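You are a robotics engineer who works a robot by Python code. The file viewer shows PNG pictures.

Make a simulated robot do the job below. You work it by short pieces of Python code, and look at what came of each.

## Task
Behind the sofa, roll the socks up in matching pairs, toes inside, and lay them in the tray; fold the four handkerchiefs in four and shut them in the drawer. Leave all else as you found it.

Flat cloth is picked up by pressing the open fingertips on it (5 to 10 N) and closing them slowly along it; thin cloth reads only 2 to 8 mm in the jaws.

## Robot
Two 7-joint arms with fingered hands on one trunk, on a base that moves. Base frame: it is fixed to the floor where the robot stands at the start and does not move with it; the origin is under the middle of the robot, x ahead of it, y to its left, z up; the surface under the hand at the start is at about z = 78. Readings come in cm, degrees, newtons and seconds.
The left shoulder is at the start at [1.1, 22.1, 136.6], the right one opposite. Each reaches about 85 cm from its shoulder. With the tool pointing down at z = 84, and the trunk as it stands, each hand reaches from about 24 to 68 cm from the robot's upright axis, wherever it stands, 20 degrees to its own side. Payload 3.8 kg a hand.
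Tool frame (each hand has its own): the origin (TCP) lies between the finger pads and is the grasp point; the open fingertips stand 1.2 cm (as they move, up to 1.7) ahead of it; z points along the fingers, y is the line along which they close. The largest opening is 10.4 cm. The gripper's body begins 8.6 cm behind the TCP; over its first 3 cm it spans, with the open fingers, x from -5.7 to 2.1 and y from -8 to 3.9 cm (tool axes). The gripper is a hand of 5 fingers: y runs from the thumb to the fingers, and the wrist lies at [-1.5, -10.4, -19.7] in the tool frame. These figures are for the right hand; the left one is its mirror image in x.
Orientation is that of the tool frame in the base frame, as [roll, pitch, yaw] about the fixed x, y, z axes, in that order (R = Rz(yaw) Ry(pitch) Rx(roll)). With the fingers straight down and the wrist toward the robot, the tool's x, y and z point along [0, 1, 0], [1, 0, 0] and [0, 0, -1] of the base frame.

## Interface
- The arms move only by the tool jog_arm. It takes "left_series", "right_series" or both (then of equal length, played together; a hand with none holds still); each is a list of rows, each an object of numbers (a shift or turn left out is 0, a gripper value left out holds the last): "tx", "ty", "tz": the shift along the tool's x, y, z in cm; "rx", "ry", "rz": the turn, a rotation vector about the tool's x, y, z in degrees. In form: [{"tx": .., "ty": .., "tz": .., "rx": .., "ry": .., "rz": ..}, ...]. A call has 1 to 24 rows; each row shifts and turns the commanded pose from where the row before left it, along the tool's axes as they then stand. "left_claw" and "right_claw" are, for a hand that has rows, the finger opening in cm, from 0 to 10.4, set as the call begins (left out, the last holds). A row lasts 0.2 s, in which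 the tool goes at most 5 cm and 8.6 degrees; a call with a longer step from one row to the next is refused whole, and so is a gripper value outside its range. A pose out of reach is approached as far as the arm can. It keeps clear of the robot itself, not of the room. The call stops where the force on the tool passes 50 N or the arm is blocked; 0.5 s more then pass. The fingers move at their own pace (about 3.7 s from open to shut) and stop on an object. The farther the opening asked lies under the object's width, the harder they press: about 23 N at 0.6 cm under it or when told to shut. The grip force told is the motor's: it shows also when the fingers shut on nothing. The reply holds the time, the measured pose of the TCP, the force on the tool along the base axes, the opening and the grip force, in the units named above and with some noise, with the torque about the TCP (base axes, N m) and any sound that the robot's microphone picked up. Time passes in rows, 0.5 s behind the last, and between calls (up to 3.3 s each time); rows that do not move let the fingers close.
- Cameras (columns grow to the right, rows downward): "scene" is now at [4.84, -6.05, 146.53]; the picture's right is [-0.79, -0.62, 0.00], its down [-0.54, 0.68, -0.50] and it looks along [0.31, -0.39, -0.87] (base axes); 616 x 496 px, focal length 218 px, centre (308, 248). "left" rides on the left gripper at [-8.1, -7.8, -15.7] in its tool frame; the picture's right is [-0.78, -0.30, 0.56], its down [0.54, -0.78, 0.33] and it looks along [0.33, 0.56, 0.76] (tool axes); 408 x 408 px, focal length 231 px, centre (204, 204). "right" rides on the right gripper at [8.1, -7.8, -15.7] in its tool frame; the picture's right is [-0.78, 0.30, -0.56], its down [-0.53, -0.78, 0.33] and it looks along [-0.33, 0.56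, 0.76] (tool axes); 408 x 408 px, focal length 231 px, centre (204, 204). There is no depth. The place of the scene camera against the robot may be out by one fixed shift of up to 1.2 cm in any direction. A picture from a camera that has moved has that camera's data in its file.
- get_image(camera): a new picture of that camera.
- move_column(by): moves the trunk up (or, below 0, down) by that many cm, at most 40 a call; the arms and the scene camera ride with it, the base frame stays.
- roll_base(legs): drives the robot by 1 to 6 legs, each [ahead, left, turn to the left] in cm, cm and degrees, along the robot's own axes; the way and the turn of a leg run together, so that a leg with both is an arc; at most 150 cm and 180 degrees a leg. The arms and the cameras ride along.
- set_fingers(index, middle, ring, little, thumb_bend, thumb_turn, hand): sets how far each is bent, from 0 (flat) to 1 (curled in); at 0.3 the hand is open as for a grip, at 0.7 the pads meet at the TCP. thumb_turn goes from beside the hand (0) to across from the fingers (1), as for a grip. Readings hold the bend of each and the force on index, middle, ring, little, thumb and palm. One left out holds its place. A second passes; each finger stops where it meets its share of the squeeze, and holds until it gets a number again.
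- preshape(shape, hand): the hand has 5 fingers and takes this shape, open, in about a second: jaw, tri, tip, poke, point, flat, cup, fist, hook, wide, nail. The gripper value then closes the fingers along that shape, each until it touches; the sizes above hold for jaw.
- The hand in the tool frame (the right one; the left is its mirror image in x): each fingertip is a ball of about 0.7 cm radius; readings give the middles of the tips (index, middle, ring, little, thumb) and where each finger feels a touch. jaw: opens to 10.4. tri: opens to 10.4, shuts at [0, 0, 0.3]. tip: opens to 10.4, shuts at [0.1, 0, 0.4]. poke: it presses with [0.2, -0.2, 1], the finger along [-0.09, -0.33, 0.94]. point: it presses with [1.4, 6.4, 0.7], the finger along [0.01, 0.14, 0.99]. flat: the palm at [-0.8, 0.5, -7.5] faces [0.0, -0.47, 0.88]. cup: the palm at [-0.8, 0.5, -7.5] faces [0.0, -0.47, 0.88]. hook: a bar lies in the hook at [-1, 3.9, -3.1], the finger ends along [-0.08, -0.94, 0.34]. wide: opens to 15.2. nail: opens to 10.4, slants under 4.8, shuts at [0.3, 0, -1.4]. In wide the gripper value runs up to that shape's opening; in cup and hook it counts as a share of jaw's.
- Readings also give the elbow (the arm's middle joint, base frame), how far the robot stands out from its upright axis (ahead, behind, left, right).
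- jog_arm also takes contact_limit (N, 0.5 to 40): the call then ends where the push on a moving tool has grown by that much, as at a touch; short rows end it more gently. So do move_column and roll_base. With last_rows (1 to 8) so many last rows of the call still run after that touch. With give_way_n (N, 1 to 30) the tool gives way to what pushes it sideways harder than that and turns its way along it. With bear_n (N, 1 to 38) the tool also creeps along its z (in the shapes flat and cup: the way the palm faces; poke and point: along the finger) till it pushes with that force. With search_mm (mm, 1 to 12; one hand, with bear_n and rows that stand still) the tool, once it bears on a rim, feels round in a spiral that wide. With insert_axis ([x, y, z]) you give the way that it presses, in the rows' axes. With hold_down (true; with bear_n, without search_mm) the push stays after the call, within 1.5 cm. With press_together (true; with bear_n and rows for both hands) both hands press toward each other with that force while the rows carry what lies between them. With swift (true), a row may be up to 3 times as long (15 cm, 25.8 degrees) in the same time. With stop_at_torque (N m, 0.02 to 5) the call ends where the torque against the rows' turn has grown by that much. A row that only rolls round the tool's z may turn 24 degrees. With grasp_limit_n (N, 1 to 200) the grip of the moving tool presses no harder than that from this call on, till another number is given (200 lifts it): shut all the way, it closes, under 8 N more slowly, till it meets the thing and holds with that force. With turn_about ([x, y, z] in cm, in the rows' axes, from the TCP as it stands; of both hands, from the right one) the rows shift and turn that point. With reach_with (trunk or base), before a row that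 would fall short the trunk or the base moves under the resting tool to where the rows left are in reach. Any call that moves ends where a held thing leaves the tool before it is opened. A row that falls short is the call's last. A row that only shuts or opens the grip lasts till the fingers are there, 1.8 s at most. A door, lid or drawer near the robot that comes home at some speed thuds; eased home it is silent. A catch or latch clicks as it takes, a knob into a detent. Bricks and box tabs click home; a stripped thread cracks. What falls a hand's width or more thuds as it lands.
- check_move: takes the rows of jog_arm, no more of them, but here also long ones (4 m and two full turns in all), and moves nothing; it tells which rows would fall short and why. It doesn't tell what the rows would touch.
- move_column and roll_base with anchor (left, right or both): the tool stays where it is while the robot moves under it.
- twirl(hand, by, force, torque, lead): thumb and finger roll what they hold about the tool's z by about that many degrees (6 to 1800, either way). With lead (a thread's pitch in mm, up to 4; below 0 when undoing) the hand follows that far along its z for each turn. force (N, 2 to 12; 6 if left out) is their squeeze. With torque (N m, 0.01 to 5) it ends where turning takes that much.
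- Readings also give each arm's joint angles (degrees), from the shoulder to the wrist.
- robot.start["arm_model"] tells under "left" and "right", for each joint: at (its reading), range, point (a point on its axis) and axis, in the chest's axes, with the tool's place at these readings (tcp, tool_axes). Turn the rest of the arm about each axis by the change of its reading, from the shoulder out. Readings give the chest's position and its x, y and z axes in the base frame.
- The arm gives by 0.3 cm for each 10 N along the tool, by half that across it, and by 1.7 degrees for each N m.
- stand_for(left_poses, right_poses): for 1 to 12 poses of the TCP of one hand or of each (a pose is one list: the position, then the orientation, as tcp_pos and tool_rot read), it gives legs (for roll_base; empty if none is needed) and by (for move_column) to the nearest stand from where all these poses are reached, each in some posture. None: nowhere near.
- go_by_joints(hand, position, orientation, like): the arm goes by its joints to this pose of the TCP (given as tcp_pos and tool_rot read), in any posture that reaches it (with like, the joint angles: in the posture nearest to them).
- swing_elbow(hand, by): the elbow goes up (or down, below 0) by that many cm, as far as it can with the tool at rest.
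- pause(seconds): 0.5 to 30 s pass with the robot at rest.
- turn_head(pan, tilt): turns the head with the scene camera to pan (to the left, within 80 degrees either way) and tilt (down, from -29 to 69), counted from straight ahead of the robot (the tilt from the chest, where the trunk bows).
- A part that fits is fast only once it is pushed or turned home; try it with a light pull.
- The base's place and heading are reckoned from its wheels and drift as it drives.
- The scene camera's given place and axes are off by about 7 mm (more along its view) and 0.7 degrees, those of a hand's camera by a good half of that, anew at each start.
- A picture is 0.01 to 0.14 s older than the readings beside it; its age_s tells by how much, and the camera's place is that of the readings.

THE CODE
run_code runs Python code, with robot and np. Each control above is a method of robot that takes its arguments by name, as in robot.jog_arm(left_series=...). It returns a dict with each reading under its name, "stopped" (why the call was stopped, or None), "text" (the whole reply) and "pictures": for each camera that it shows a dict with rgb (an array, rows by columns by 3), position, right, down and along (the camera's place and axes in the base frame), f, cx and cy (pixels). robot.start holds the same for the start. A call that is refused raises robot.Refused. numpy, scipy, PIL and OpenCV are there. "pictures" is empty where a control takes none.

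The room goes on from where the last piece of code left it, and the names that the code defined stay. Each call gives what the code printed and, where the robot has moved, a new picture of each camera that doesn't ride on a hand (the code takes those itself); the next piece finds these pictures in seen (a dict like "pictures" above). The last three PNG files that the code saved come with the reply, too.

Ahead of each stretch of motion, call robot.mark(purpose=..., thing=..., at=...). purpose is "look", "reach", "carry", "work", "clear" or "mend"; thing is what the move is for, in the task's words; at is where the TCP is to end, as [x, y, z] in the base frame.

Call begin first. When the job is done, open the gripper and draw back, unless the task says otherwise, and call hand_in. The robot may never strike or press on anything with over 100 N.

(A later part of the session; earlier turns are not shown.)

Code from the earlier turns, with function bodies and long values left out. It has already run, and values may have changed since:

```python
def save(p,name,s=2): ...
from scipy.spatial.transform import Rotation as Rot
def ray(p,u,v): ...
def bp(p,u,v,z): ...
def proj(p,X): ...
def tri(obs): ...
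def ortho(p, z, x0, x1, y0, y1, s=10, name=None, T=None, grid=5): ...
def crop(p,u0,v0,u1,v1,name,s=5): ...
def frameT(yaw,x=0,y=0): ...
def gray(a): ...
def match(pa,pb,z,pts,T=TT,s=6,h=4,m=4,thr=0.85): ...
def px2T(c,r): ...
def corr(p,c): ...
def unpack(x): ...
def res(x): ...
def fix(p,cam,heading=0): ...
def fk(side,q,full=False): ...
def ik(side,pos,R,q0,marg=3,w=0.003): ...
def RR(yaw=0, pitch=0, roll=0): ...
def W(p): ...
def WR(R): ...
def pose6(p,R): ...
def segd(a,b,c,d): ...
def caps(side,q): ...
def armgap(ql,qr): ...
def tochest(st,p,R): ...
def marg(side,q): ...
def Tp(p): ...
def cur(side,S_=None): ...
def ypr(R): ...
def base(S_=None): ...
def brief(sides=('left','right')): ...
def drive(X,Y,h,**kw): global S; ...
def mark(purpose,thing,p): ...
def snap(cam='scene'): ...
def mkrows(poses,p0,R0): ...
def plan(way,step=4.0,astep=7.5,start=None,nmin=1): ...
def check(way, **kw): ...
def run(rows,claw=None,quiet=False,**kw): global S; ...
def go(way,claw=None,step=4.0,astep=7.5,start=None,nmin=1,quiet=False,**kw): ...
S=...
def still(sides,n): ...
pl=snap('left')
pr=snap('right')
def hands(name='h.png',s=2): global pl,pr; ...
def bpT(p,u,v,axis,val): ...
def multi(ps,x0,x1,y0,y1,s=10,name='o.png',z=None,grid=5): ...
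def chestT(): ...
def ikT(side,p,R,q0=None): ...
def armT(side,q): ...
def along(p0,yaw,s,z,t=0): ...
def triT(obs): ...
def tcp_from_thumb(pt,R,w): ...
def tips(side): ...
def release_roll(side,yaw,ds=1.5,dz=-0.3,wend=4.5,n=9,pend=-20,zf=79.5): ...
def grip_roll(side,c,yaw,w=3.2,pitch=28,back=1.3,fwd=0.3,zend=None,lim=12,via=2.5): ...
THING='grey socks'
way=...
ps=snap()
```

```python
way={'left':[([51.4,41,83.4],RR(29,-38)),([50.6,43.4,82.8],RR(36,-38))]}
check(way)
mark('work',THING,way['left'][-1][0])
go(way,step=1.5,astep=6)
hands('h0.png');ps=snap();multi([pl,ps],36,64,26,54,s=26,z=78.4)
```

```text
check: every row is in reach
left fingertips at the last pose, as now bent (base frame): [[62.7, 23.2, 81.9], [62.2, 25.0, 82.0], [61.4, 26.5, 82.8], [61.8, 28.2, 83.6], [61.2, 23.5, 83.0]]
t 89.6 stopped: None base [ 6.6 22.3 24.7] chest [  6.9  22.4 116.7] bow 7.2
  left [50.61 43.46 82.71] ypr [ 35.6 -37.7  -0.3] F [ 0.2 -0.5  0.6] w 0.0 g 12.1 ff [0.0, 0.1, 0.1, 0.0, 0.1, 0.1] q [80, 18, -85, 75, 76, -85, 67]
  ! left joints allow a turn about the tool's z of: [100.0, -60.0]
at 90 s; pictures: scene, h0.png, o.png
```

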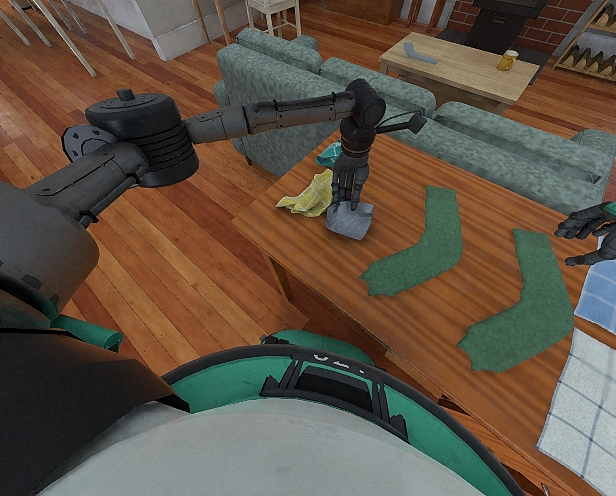

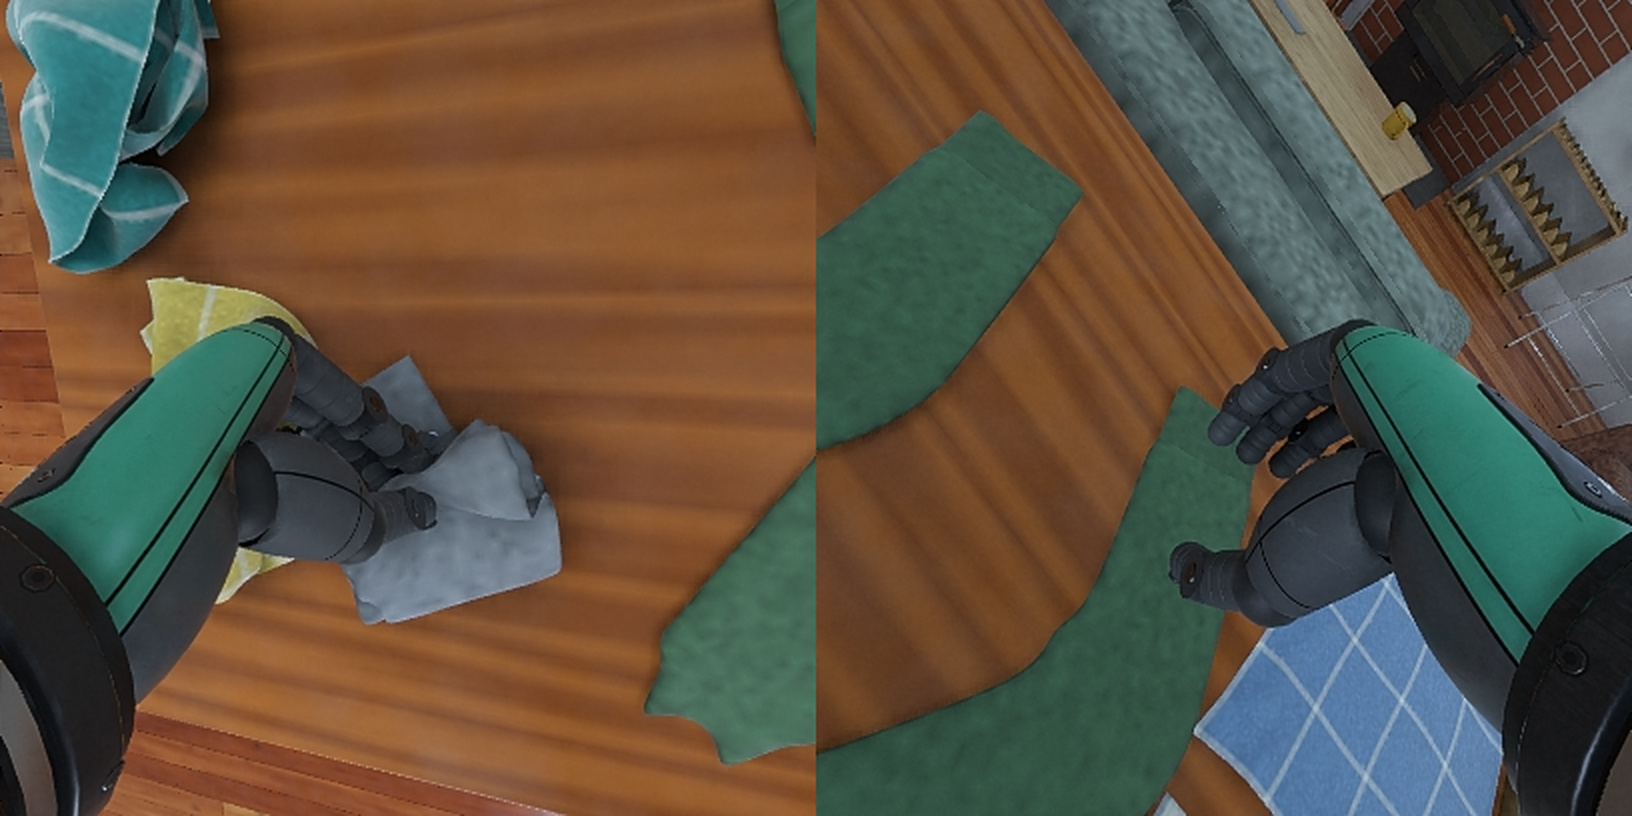

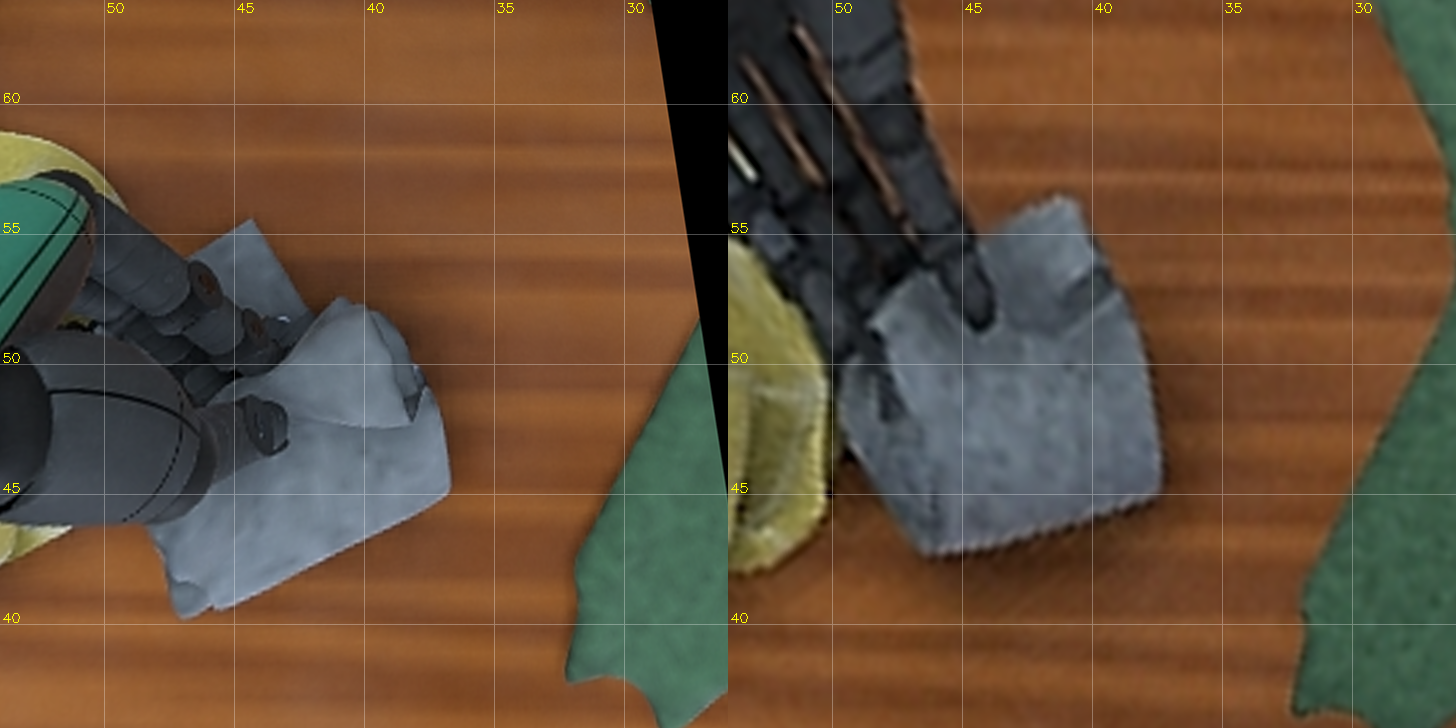

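```python
p1=cur('left')[0]
mark('clear',THING,along(p1,30,-4,87))
release_roll('left',35,ds=1.0,dz=0.0,wend=3.4,n=6,pend=-18,zf=81)
hands('h0.png')
go({'left':[(along(p1,33,1.5,86.5),RR(32,-8)),(along(p1,30,-4,87.5),RR(24,10))]},claw={'left':7},step=2.5)
hands();ps=snap();crop(pl,160,170,330,320,'a.png',6)
multi([pl,ps],36,64,26,54,s=26,z=79.4)
```

```text
t 91.4 stopped: None base [ 6.6 22.3 24.7] chest [  6.9  22.3 116.8] bow 7.1
  left [52.46 44.91 82.58] ypr [ 35.3 -18.3   0.2] F [0.3 0.  0.4] w 3.46 g 0.0 ff [0.0, 0.1, 0.1, 0.0, 0.0, 0.0] q [83, 23, -91, 88, 58, -79, 80]
  ! left joints allow a turn about the tool's z of: [120.0, -80.0]
t 93.1 stopped: None base [ 6.6 22.3 24.7] chest [  6.9  22.3 116.8] bow 7.1
  left [47.15 41.42 87.41] ypr [23.8 10.3 -0.1] F [0.2 0.5 0.1] w 6.98 g 0.0 ff [0.0, 0.0, 0.0, 0.0, 0.1, 0.0] q [86, 31, -101, 122, 26, -86, 98]
  ! left joints allow a turn about the tool's z of: [70.0, -80.0]
at 93 s; pictures: scene, h.png, a.png, o.png
```

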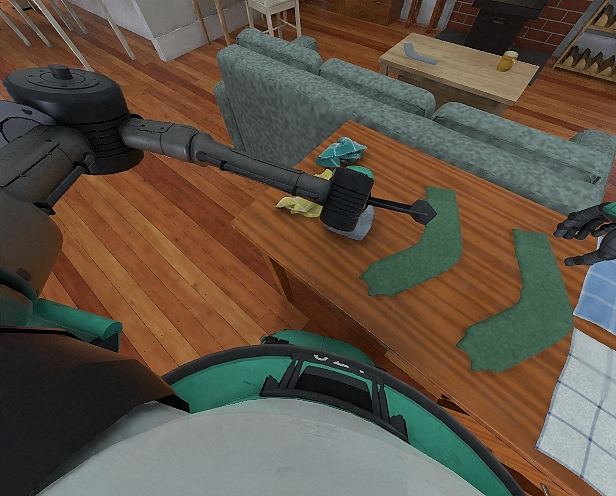

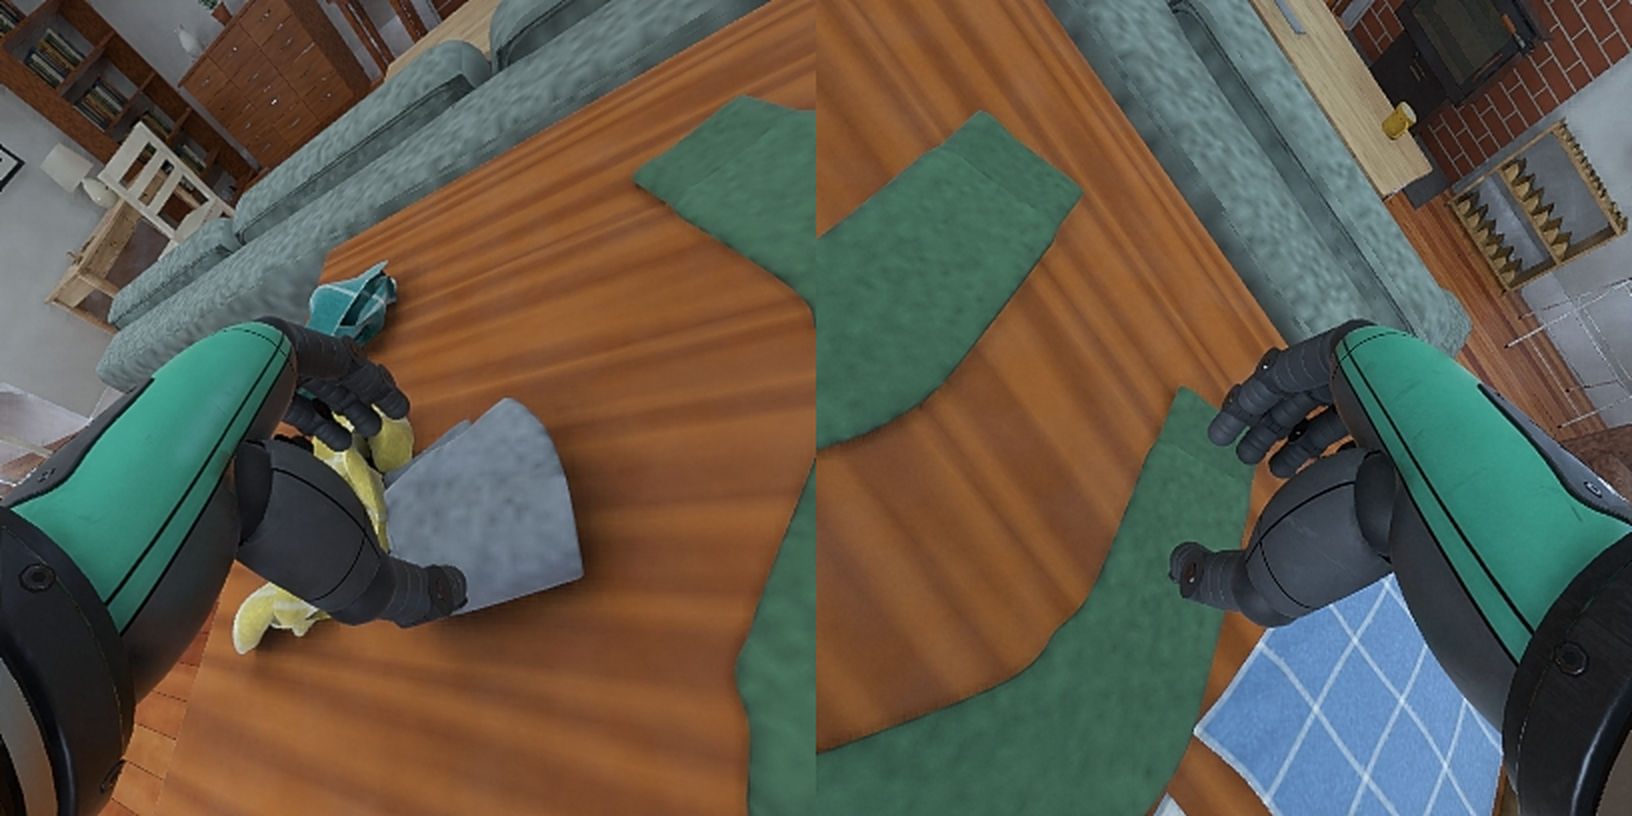

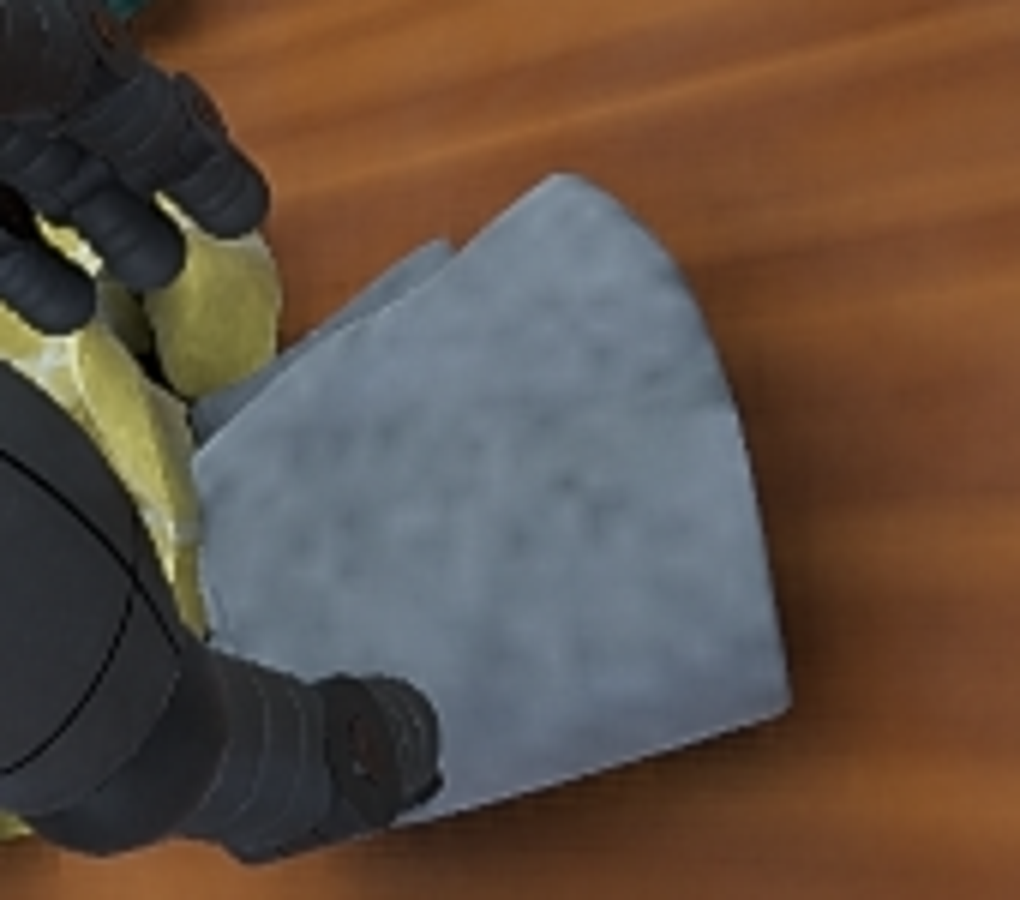

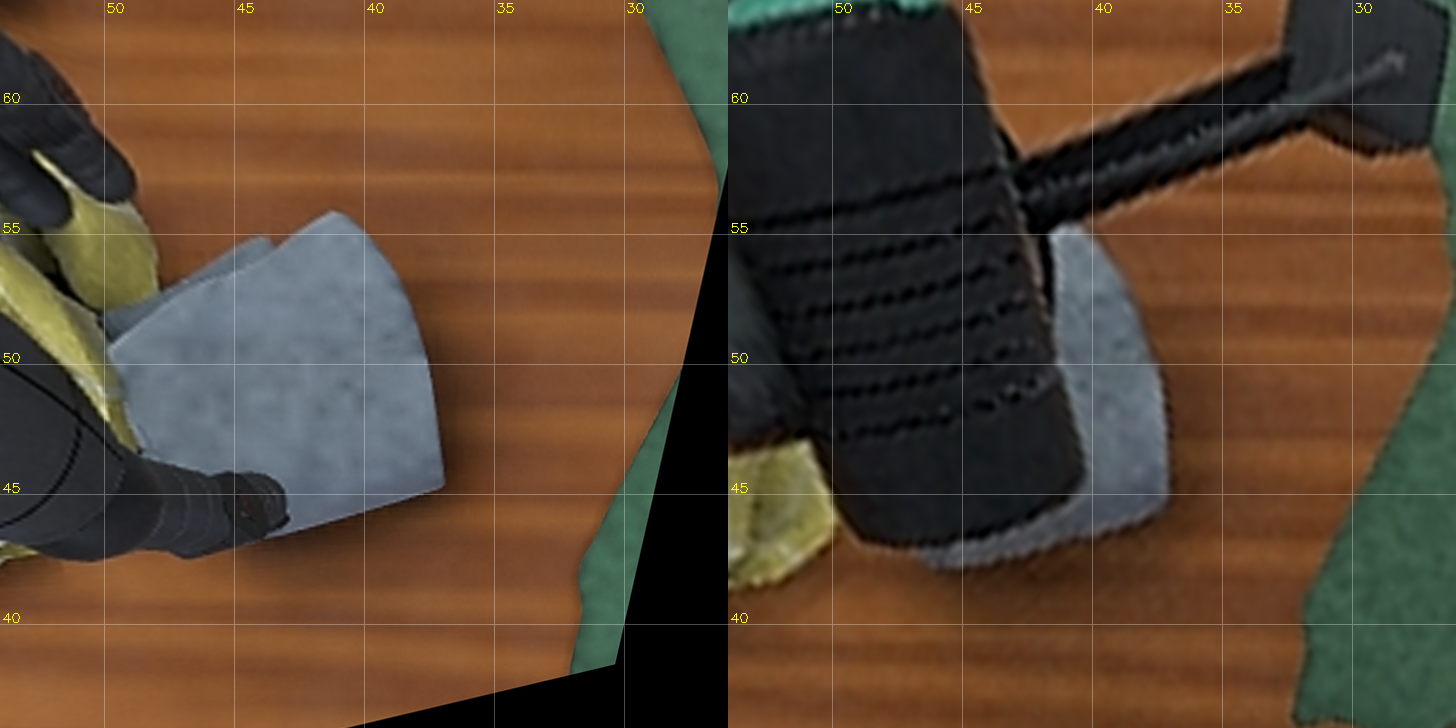

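```python
way={'left':[([43,22,87],RR(-10)),([40.3,4.2,79],RR(-26)),([42.3,4,93],RR(-26)),([42.3,21,93],RR(-26)),([42.3,27,80],RR(-26))],
     'right':[([66,4,87],RR(24)),([70.8,4.3,79],RR(24)),([68.8,4,93],RR(24)),([68.8,21,93],RR(24)),([68.8,27,80],RR(24))]}
check(way)
def ikS(side,st,p,R,q0):
    X,Y,h=st;Rz=Rot.from_euler('z',h,degrees=True).as_matrix()
    b=base();c,Rc=chestT();Rb=Rot.from_euler('z',b[2],degrees=True).as_matrix()
    c2=Rz@(Rb.T@(c-[b[0],b[1],0]))+[X,Y,0];Rc2=Rz@Rb.T@Rc
    return ik(side,Rc2.T@(np.array(p,float)-c2),Rc2.T@R,np.array(q0,float))
for st in [(6.6,22.3,0),(6.6,10,0),(6.6,10,-10),(6.6,4,0),(6.6,15,-10)]:
    o=[];q=[48,45,-71,122,38,-58,24]
    for p,R in [([38,29,79],RR(-26,25)),([44,26,81],RR(-26,-55)),([50,23,82],RR(-26,-55)),([49,23,80],RR(-26,28)),([56,21,82],RR(-20,-50)),([53,21,80],RR(-20,28)),([62,23,82],RR(24,-45)),([57,21,80],RR(10,26)),([69,26,83],RR(24,-35))]:
        q,e=ikS('left',st,p,R,q);o.append((round(float(e),1),round(marg('left',q))))
    print(st,o)
```

```text
check: every row is in reach
left fingertips at the last pose, as now bent (base frame): [[51.4, 7.7, 79.6], [52.6, 8.9, 79.6], [53.8, 10.1, 79.9], [54.7, 11.2, 81.2], [45.9, 14.2, 79.7]]
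right fingertips at the last pose, as now bent (base frame): [[76.6, 3.1, 79.6], [76.7, 1.4, 79.6], [76.8, -0.3, 80.0], [77.2, -1.7, 81.2], [70.7, 2.0, 79.7]]
(6.6, 22.3, 0) [(0.0, 5), (0.0, 3), (0.0, 6), (0.0, 21), (0.0, 9), (0.0, 28), (0.0, 10), (0.0, 34), (0.6, 10)]
(6.6, 10, 0) [(0.0, 5), (0.0, 5), (0.0, 5), (0.0, 16), (0.0, 3), (0.0, 21), (0.0, 7), (0.0, 30), (0.0, 22)]
(6.6, 10, -10) [(0.2, 3), (0.0, 11), (0.0, 8), (0.0, 11), (0.0, 8), (0.0, 15), (0.0, 3), (0.0, 23), (0.0, 13)]
(6.6, 4, 0) [(0.0, 9), (1.0, 3), (3.9, 3), (0.0, 3), (5.7, 3), (0.0, 3), (5.0, 3), (2.9, 3), (6.3, 3)]
(6.6, 15, -10) [(0.9, 3), (0.0, 6), (0.0, 5), (0.0, 11), (0.0, 4), (0.0, 17), (0.0, 3), (0.0, 27), (0.0, 14)]
at 93 s; pictures: scene
```

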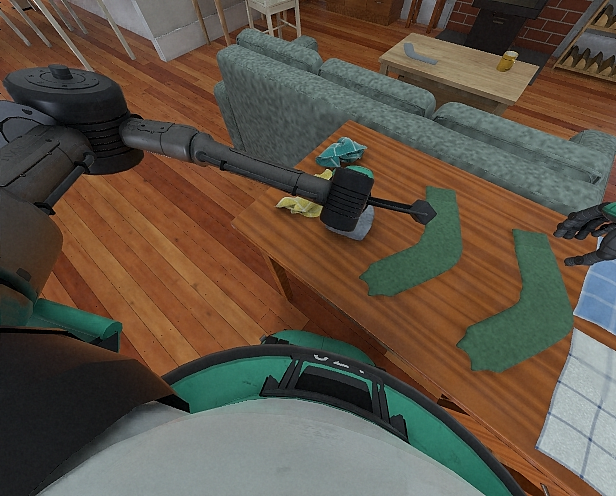

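```python
THING='green sock'
mark('reach',THING,[70.2,4.0,79.1])
go({'left':[([43,22,87],RR(-6,4)),([40.6,6.5,84],RR(-24)),([40.2,4.3,79.7],RR(-26))],'right':[([66,4,87],RR(24)),([69.5,4,83.5],RR(24)),([70.2,4.0,79.7],RR(24))]},claw={'left':3.6,'right':3.6},step=3.5)
run(still(['left','right'],3),bear_n=6)
hands('h0.png')
```

```text
t 96.1 stopped: None base [ 6.6 22.3 24.7] chest [  6.9  22.3 116.7] bow 7.2
  left [40.26  4.27 79.75] ypr [-25.8  -0.    0. ] F [0.4 0.  0.3] w 3.64 g 0.1 ff [0.0, 0.0, 0.1, 0.0, 0.1, 0.1] q [52, -17, -94, 89, 17, -76, 55]
  right [70.12  4.   79.71] ypr [24.3 -0.2  0.3] F [-0.1 -0.1 -0.2] w 3.64 g 0.0 ff [0.0, 0.0, 0.0, 0.1, 0.1, 0.0] q [6, 62, -5, 98, 53, -52, 13]
  ! left joints allow a turn about the tool's z of: [80.0, 0.0]
  ! right joints allow a turn about the tool's z of: [100.0, -120.0]
t 97.2 stopped: None base [ 6.6 22.3 24.7] chest [  6.9  22.3 116.7] bow 7.1
  left [40.32  4.23 79.16] ypr [-25.9   0.1  -0. ] F [0.4 0.9 3.2] w 3.65 g 0.0 ff [0.1, 0.0, 0.1, 0.1, 0.0, 0.0] q [52, -17, -95, 88, 17, -75, 55]
  right [70.12  4.05 78.97] ypr [24.3 -0.1  0.2] F [0.4 0.1 0.6] w 3.64 g 0.1 ff [0.0, 0.0, 0.1, 0.0, 0.0, 0.0] q [6, 61, -6, 98, 53, -51, 13]
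  ! left joints allow a turn about the tool's z of: [80.0, 0.0]
  ! right joints allow a turn about the tool's z of: [100.0, -120.0]
at 97 s; pictures: scene, h0.png
```

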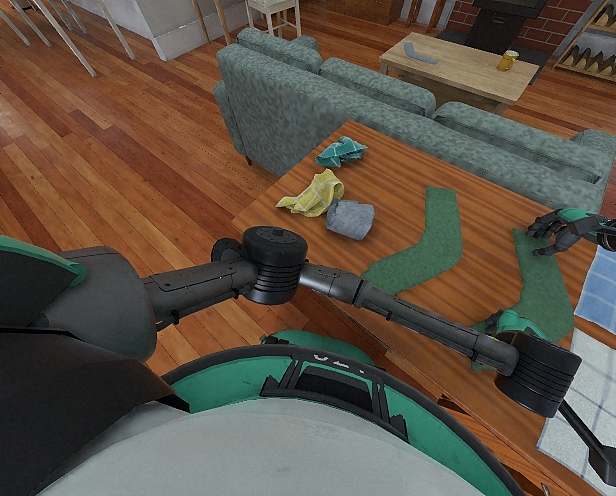

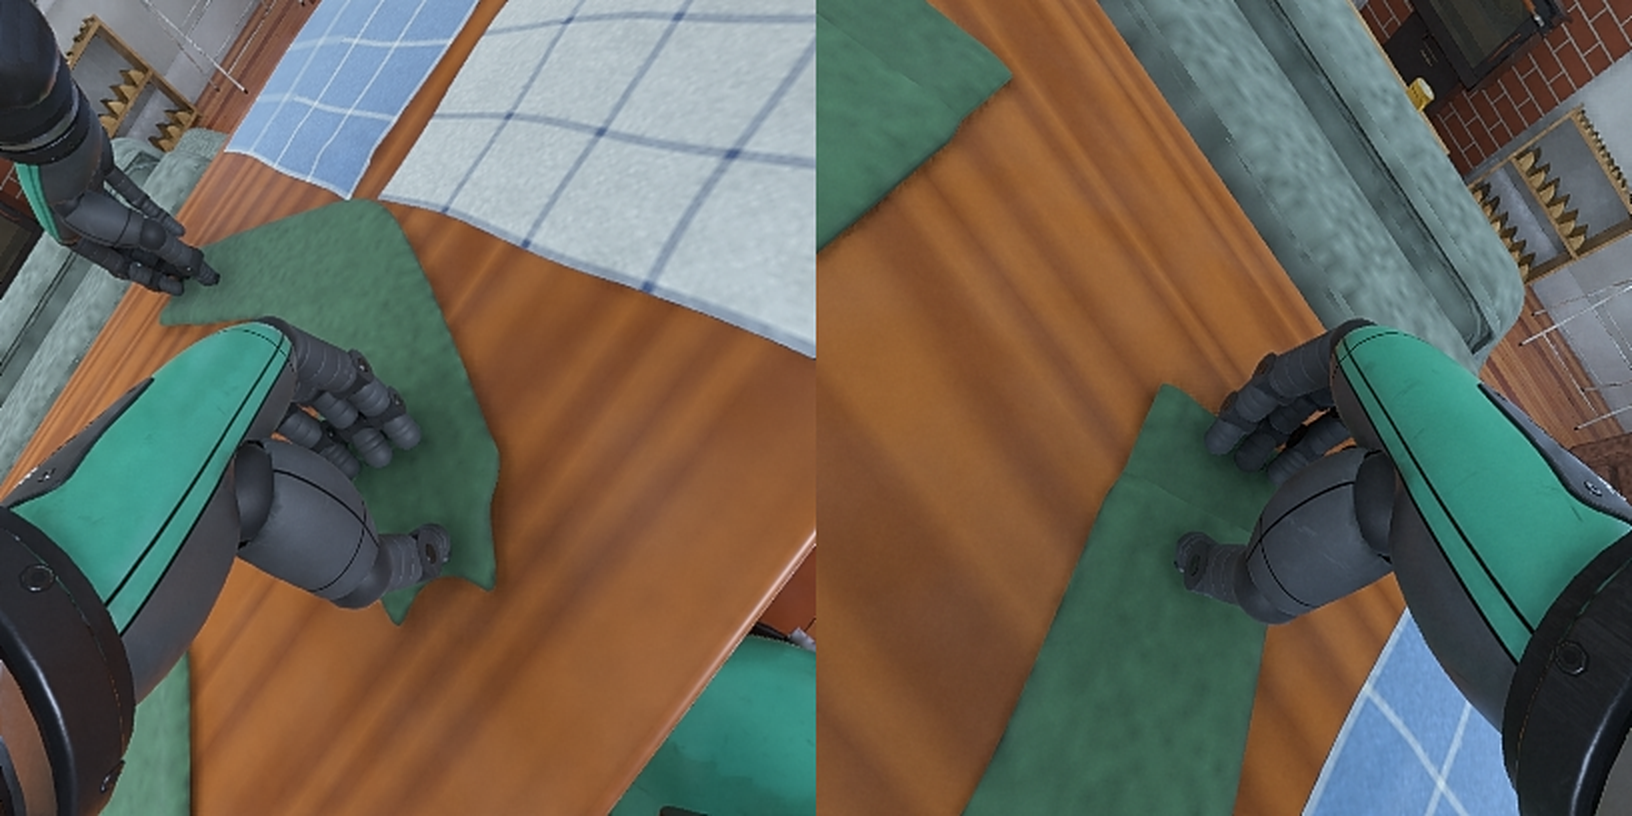

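```python
print(Tp(S['left_elbow']))
mark('work',THING,[70.2,4.0,79])
run(still(['left','right'],2),bear_n=6,quiet=True)
run(still(['left','right'],6),claw={'left':0,'right':0},bear_n=6,grasp_limit_n=200)
mark('carry',THING,[68.4,20,93])
go({'left':[([41.3,4.5,85],RR(-26)),([42.1,8,92.5],RR(-26)),([42.1,16.2,94],RR(-26))],'right':[([69.2,4,85],RR(24)),([68.4,8,92.5],RR(24)),([68.4,16.2,94],RR(24))]},step=2.8)
hands()
```

```text
[23.11961477 41.92750664 96.92      ]
t 101.4 stopped: None base [ 6.6 22.3 24.7] chest [  6.8  22.3 116.7] bow 7.1
  left [40.3   4.18 79.16] ypr [-25.9   0.1  -0.1] F [0.8 0.6 5.5] w 0.0 g 22.7 ff [0.1, 0.1, 0.0, 0.0, 0.0, 0.0] q [52, -17, -95, 88, 17, -75, 55]
  right [70.08  4.02 78.93] ypr [24.3 -0.1  0.2] F [-1.  -0.8  5.7] w 0.0 g 23.1 ff [0.0, 0.0, 0.0, 0.0, 0.0, 0.0] q [6, 61, -6, 98, 53, -51, 13]
  ! left joints allow a turn about the tool's z of: [80.0, 0.0]
  ! right joints allow a turn about the tool's z of: [100.0, -110.0]
t 104.2 stopped: None base [ 6.6 22.3 24.7] chest [  6.9  22.2 116.7] bow 7.1
  left [42.07 16.18 93.72] ypr [-25.8  -0.2   0.1] F [ 0.1 -0.2  0.1] w 0.0 g 23.1 ff [0.0, 0.0, 0.0, 0.0, 0.1, 0.0] q [84, 2, -87, 114, 47, -79, 60]
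  right [68.47 16.15 93.58] ypr [24.   0.1 -0.1] F [ 0.   0.  -0.2] w 0.0 g 23.0 ff [0.0, 0.0, 0.0, 0.0, 0.1, 0.0] q [36, 56, -20, 110, 47, -79, 29]
  ! left joints allow a turn about the tool's z of: [130.0, -70.0]
  ! right joints allow a turn about the tool's z of: [60.0, -180.0]
at 106 s; pictures: scene, h.png
```

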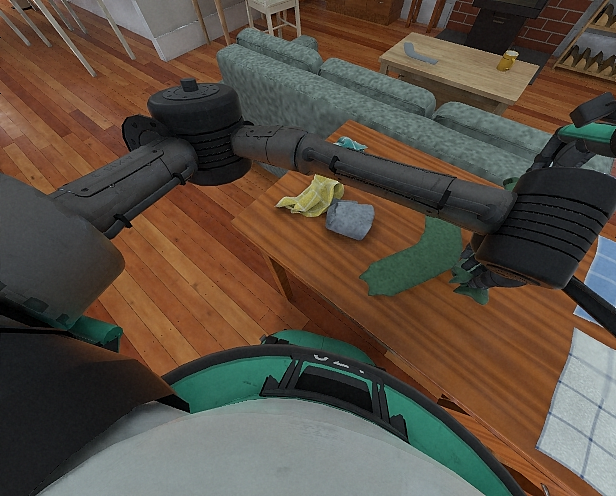

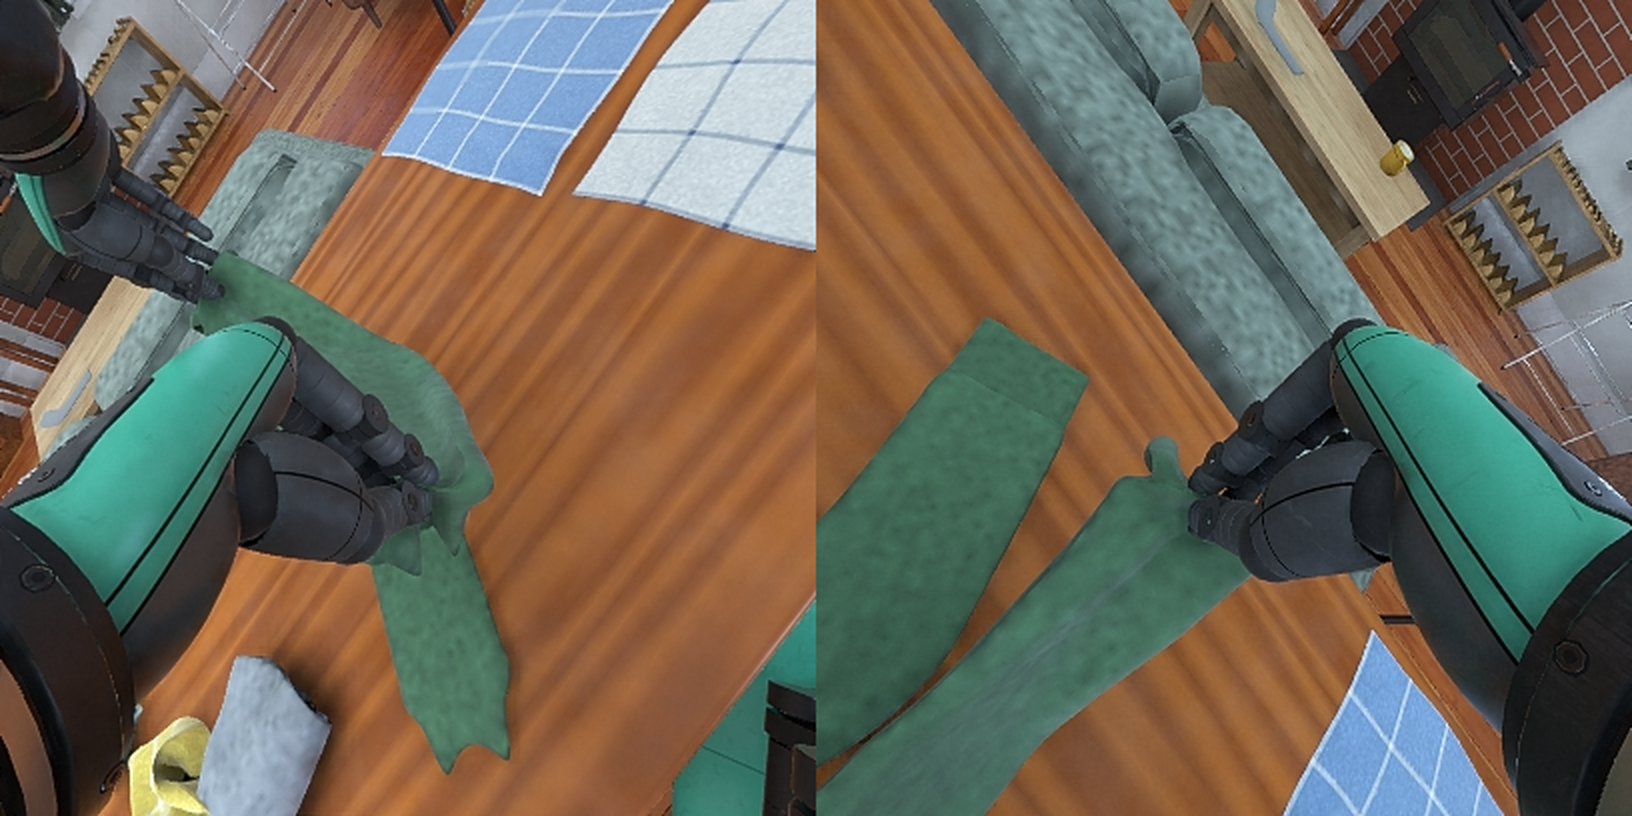

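```python
mark('carry',THING,[68.4,27.2,80])
yz=[(20.6,92.5),(22.1,88),(24.7,83.3)]
go({'left':[([42.1,y-0.1,z],RR(-26)) for y,z in yz]+[([42.0,26.7,80.0],RR(-26))],'right':[([68.4,y+0.1,z],RR(24)) for y,z in yz]+[([68.4,27.1,79.9],RR(24))]},step=2.4)
hands('h0.png')
mark('clear',THING,[70.5,28,85])
go({'left':[([41.5,26.95,79.55],RR(-26)),([40.0,27.7,79.55],RR(-26))],'right':[([68.9,27.3,79.35],RR(24)),([70.3,27.9,79.35],RR(24))]},claw={'left':4.0,'right':4.0},nmin=8)
go({'left':[([39.8,27.8,82.5],RR(-26,3)),([38,28.7,84],RR(-26,18))],'right':[([70.3,27.5,83],RR(24)),([68,20,88],RR(24))]},step=3,claw={'left':3.0})
hands();ps=snap();multi([pl,pr,ps],28,80,10,45,s=14)
```

```text
t 108.4 stopped: None base [ 6.6 22.3 24.7] chest [  6.9  22.3 116.7] bow 7.2
  left [42.03 26.76 80.04] ypr [-26.3  -0.1   0.2] F [ 0.3 -0.3  1. ] w 0.0 g 22.6 ff [0.1, 0.1, 0.1, 0.0, 0.1, 0.0] q [73, 23, -98, 116, 32, -60, 54]
  right [68.37 27.18 79.87] ypr [24.1 -0.  -0.1] F [ 0.1 -0.4  0.2] w 0.0 g 23.2 ff [0.0, 0.1, 0.1, 0.0, 0.0, 0.0] q [37, 36, -36, 95, 26, -68, 35]
  ! left joints allow a turn about the tool's z of: [200.0, -130.0]
  ! right joints allow a turn about the tool's z of: [120.0, -110.0]
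t 110.5 stopped: None base [ 6.6 22.3 24.7] chest [  6.9  22.3 116.7] bow 7.1
  left [40.01 27.66 79.47] ypr [-25.8   0.2  -0.4] F [ 0.8 -0.   1.1] w 2.88 g 0.7 ff [0.0, 0.0, 0.1, 0.0, 0.0, 0.1] q [72, 27, -100, 120, 29, -60, 56]
  right [70.35 27.84 79.34] ypr [23.6 -0.1 -0.1] F [-0.1 -0.1  0.2] w 2.99 g 1.9 ff [0.0, 0.1, 0.0, 0.1, 0.0, 0.0] q [40, 34, -36, 89, 26, -67, 33]
  ! left joints allow a turn about the tool's z of: [210.0, -70.0]
  ! right joints allow a turn about the tool's z of: [110.0, -100.0]
t 112.3 stopped: None base [ 6.6 22.3 24.7] chest [  7.   22.3 116.7] bow 7.2
  left [38.02 28.79 84.04] ypr [-25.8  17.8   0.1] F [0.1 0.1 0. ] w 3.01 g 0.1 ff [0.0, 0.1, 0.0, 0.0, 0.0, 0.0] q [65, 40, -99, 135, 4, -55, 64]
  right [68.   20.06 87.96] ypr [24.1 -0.  -0.1] F [-0.1 -0.1  0. ] w 4.16 g 0.0 ff [0.0, 0.1, 0.0, 0.1, 0.0, 0.0] q [34, 50, -26, 108, 38, -75, 32]
  ! left joints allow a turn about the tool's z of: [330.0, -100.0]
  ! right joints allow a turn about the tool's z of: [70.0, -180.0]
at 112 s; pictures: scene, h0.png, h.png, o.png
```

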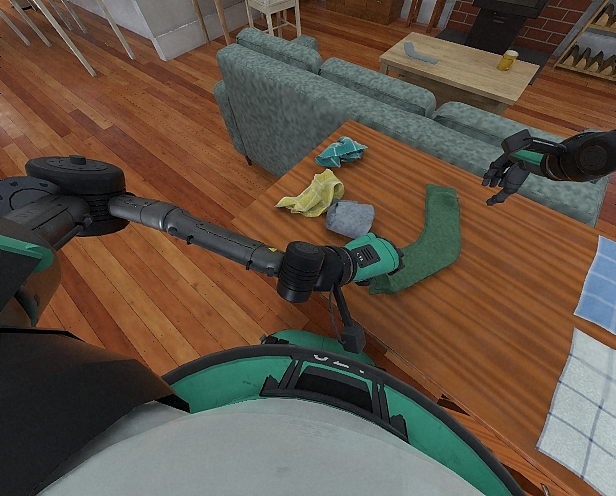

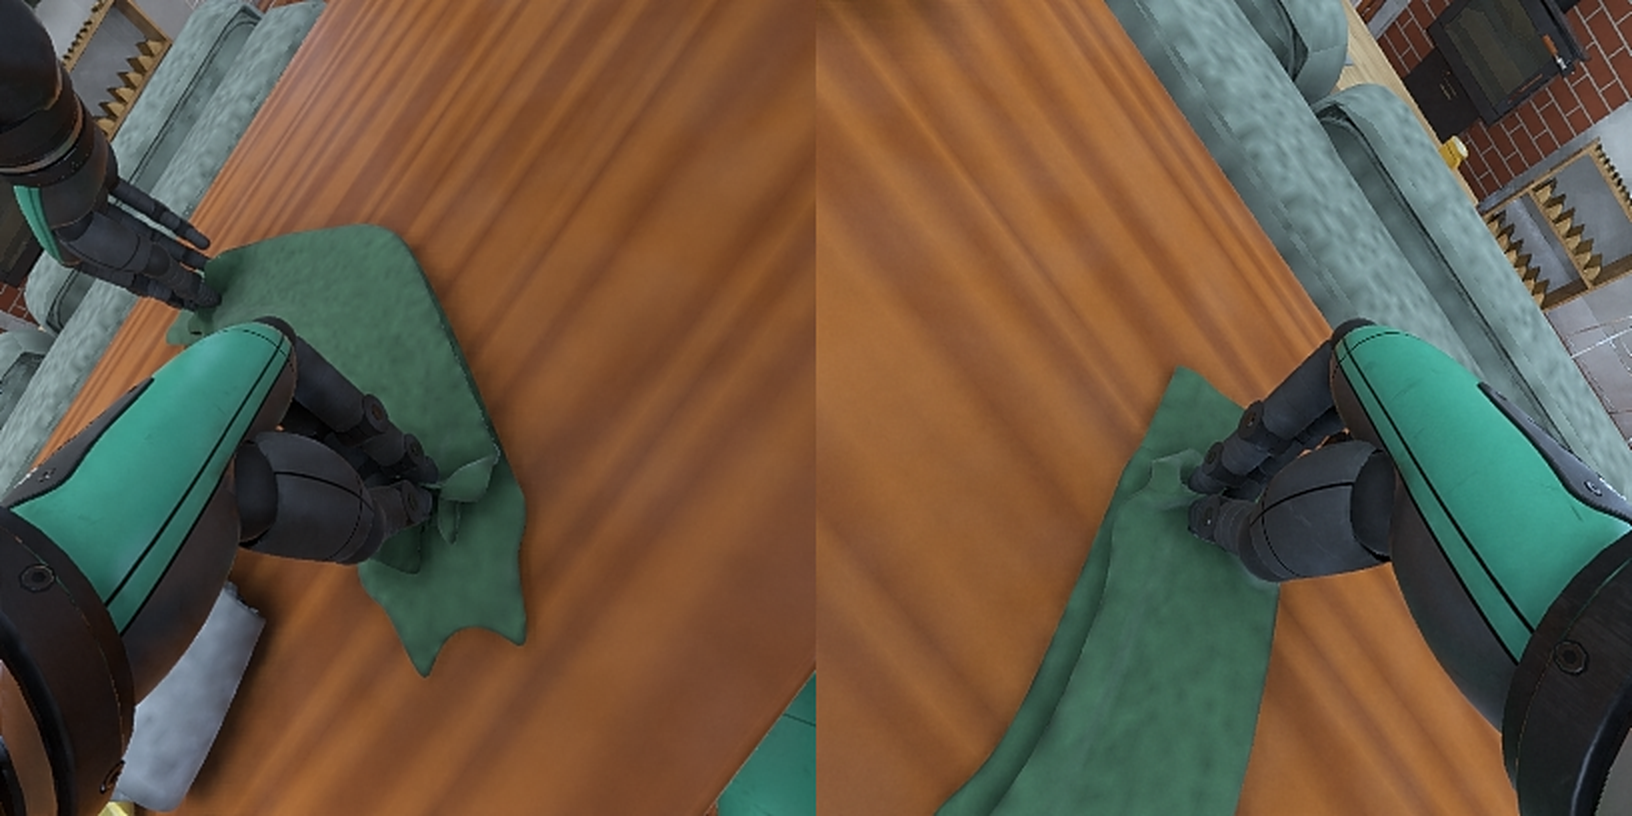

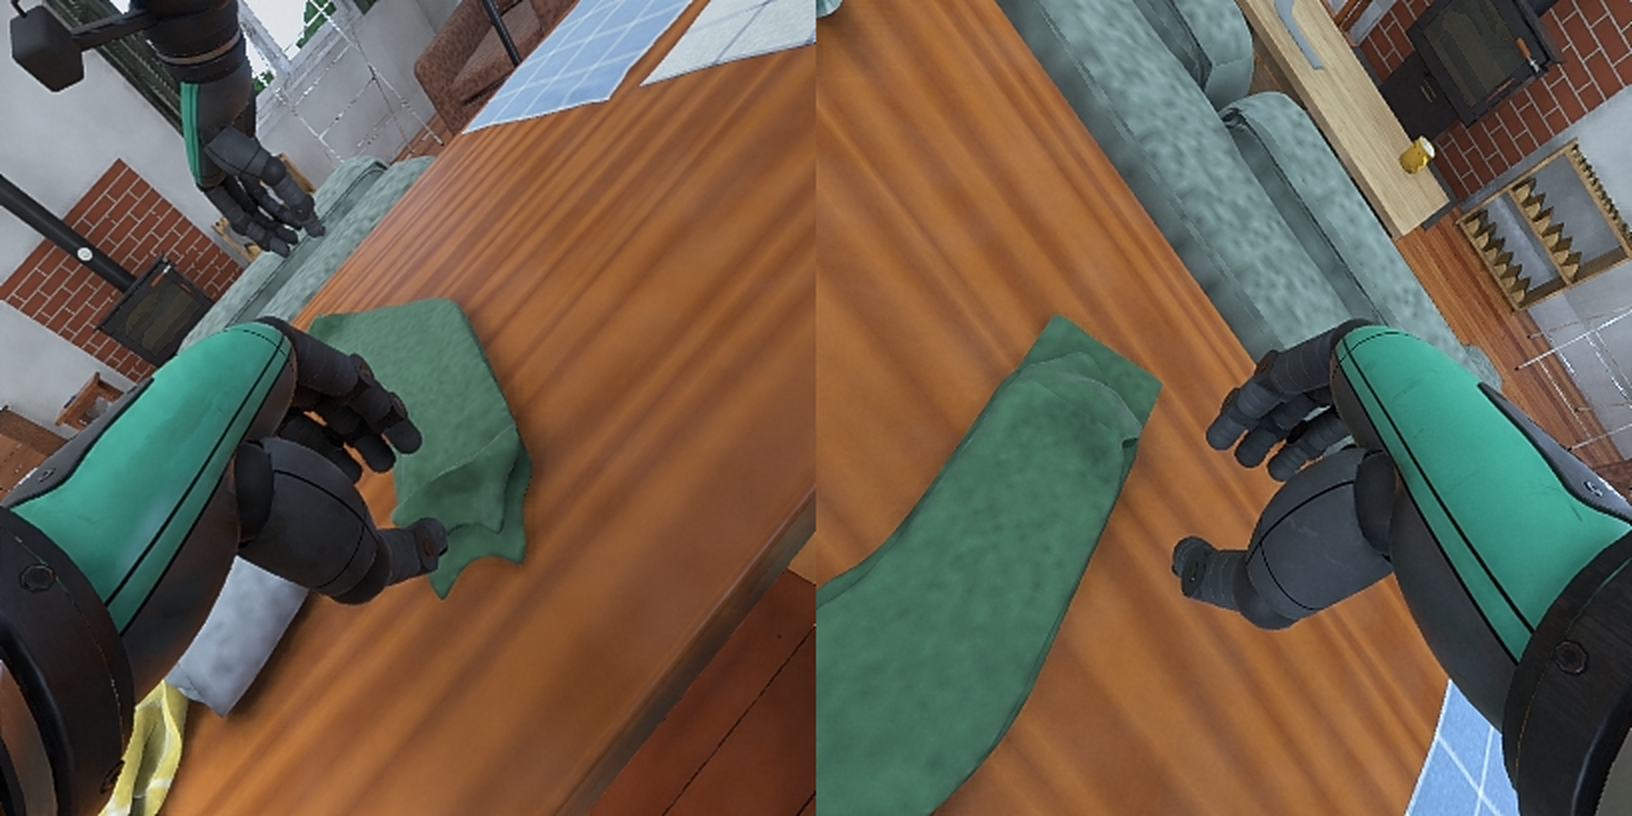

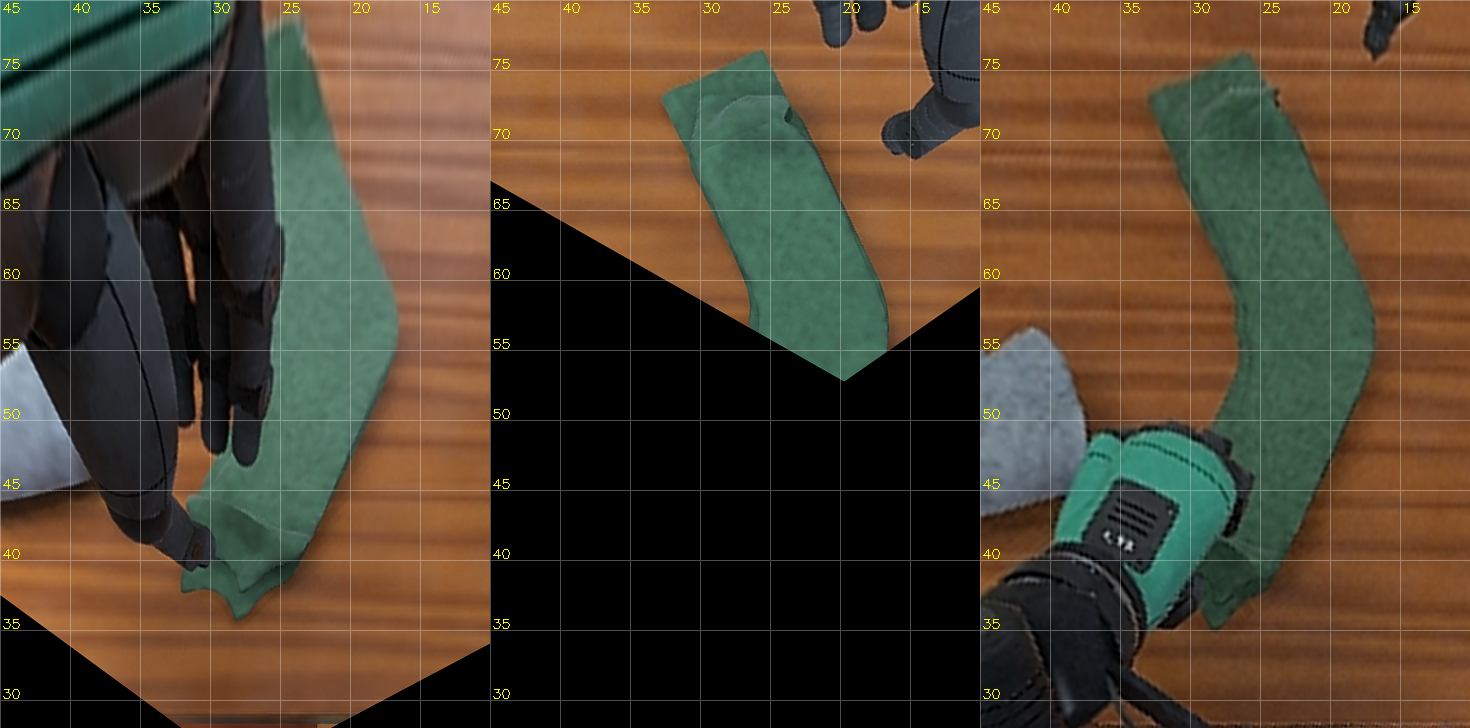

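```python
THING='green socks'
mark('reach',THING,[40,28.6,79.3])
go({'left':[([39.6,28.8,81.5],RR(-26,8)),([40.0,28.6,79.65],RR(-26,3))],'right':[([66,12,88.5],RR(24)),([64,3,89],RR(24))]},claw={'left':2.5},step=4,quiet=True)
run(still(['left'],3),bear_n=6)
hands('h0.png')
mark('work',THING,[40,28.6,79.3])
run(still(['left'],4),claw={'left':0},bear_n=6,grasp_limit_n=14)
hands();crop(pl,160,170,300,320,'a.png',6)
```

```text
t 115.1 stopped: None base [ 6.6 22.3 24.7] chest [  6.9  22.3 116.7] bow 7.2
  left [40.1  28.54 79.29] ypr [-26.1   3.3   0.1] F [-0.2  1.3  5.7] w 2.52 g 6.2 ff [0.0, 0.0, 0.1, 0.1, 0.0, 0.1] q [71, 30, -101, 122, 25, -57, 57]
  ! left joints allow a turn about the tool's z of: [40.0, -120.0]
t 117.6 stopped: None base [ 6.6 22.3 24.7] chest [  6.9  22.3 116.7] bow 7.2
  left [40.09 28.45 79.23] ypr [-26.2   3.5   0.1] F [0.7 1.2 7.1] w 0.94 g 13.8 ff [0.0, 0.0, 0.0, 0.0, 0.0, 0.0] q [71, 30, -101, 122, 24, -57, 57]
  ! left joints allow a turn about the tool's z of: [40.0, -120.0]
at 118 s; pictures: scene, h0.png, h.png, a.png
```

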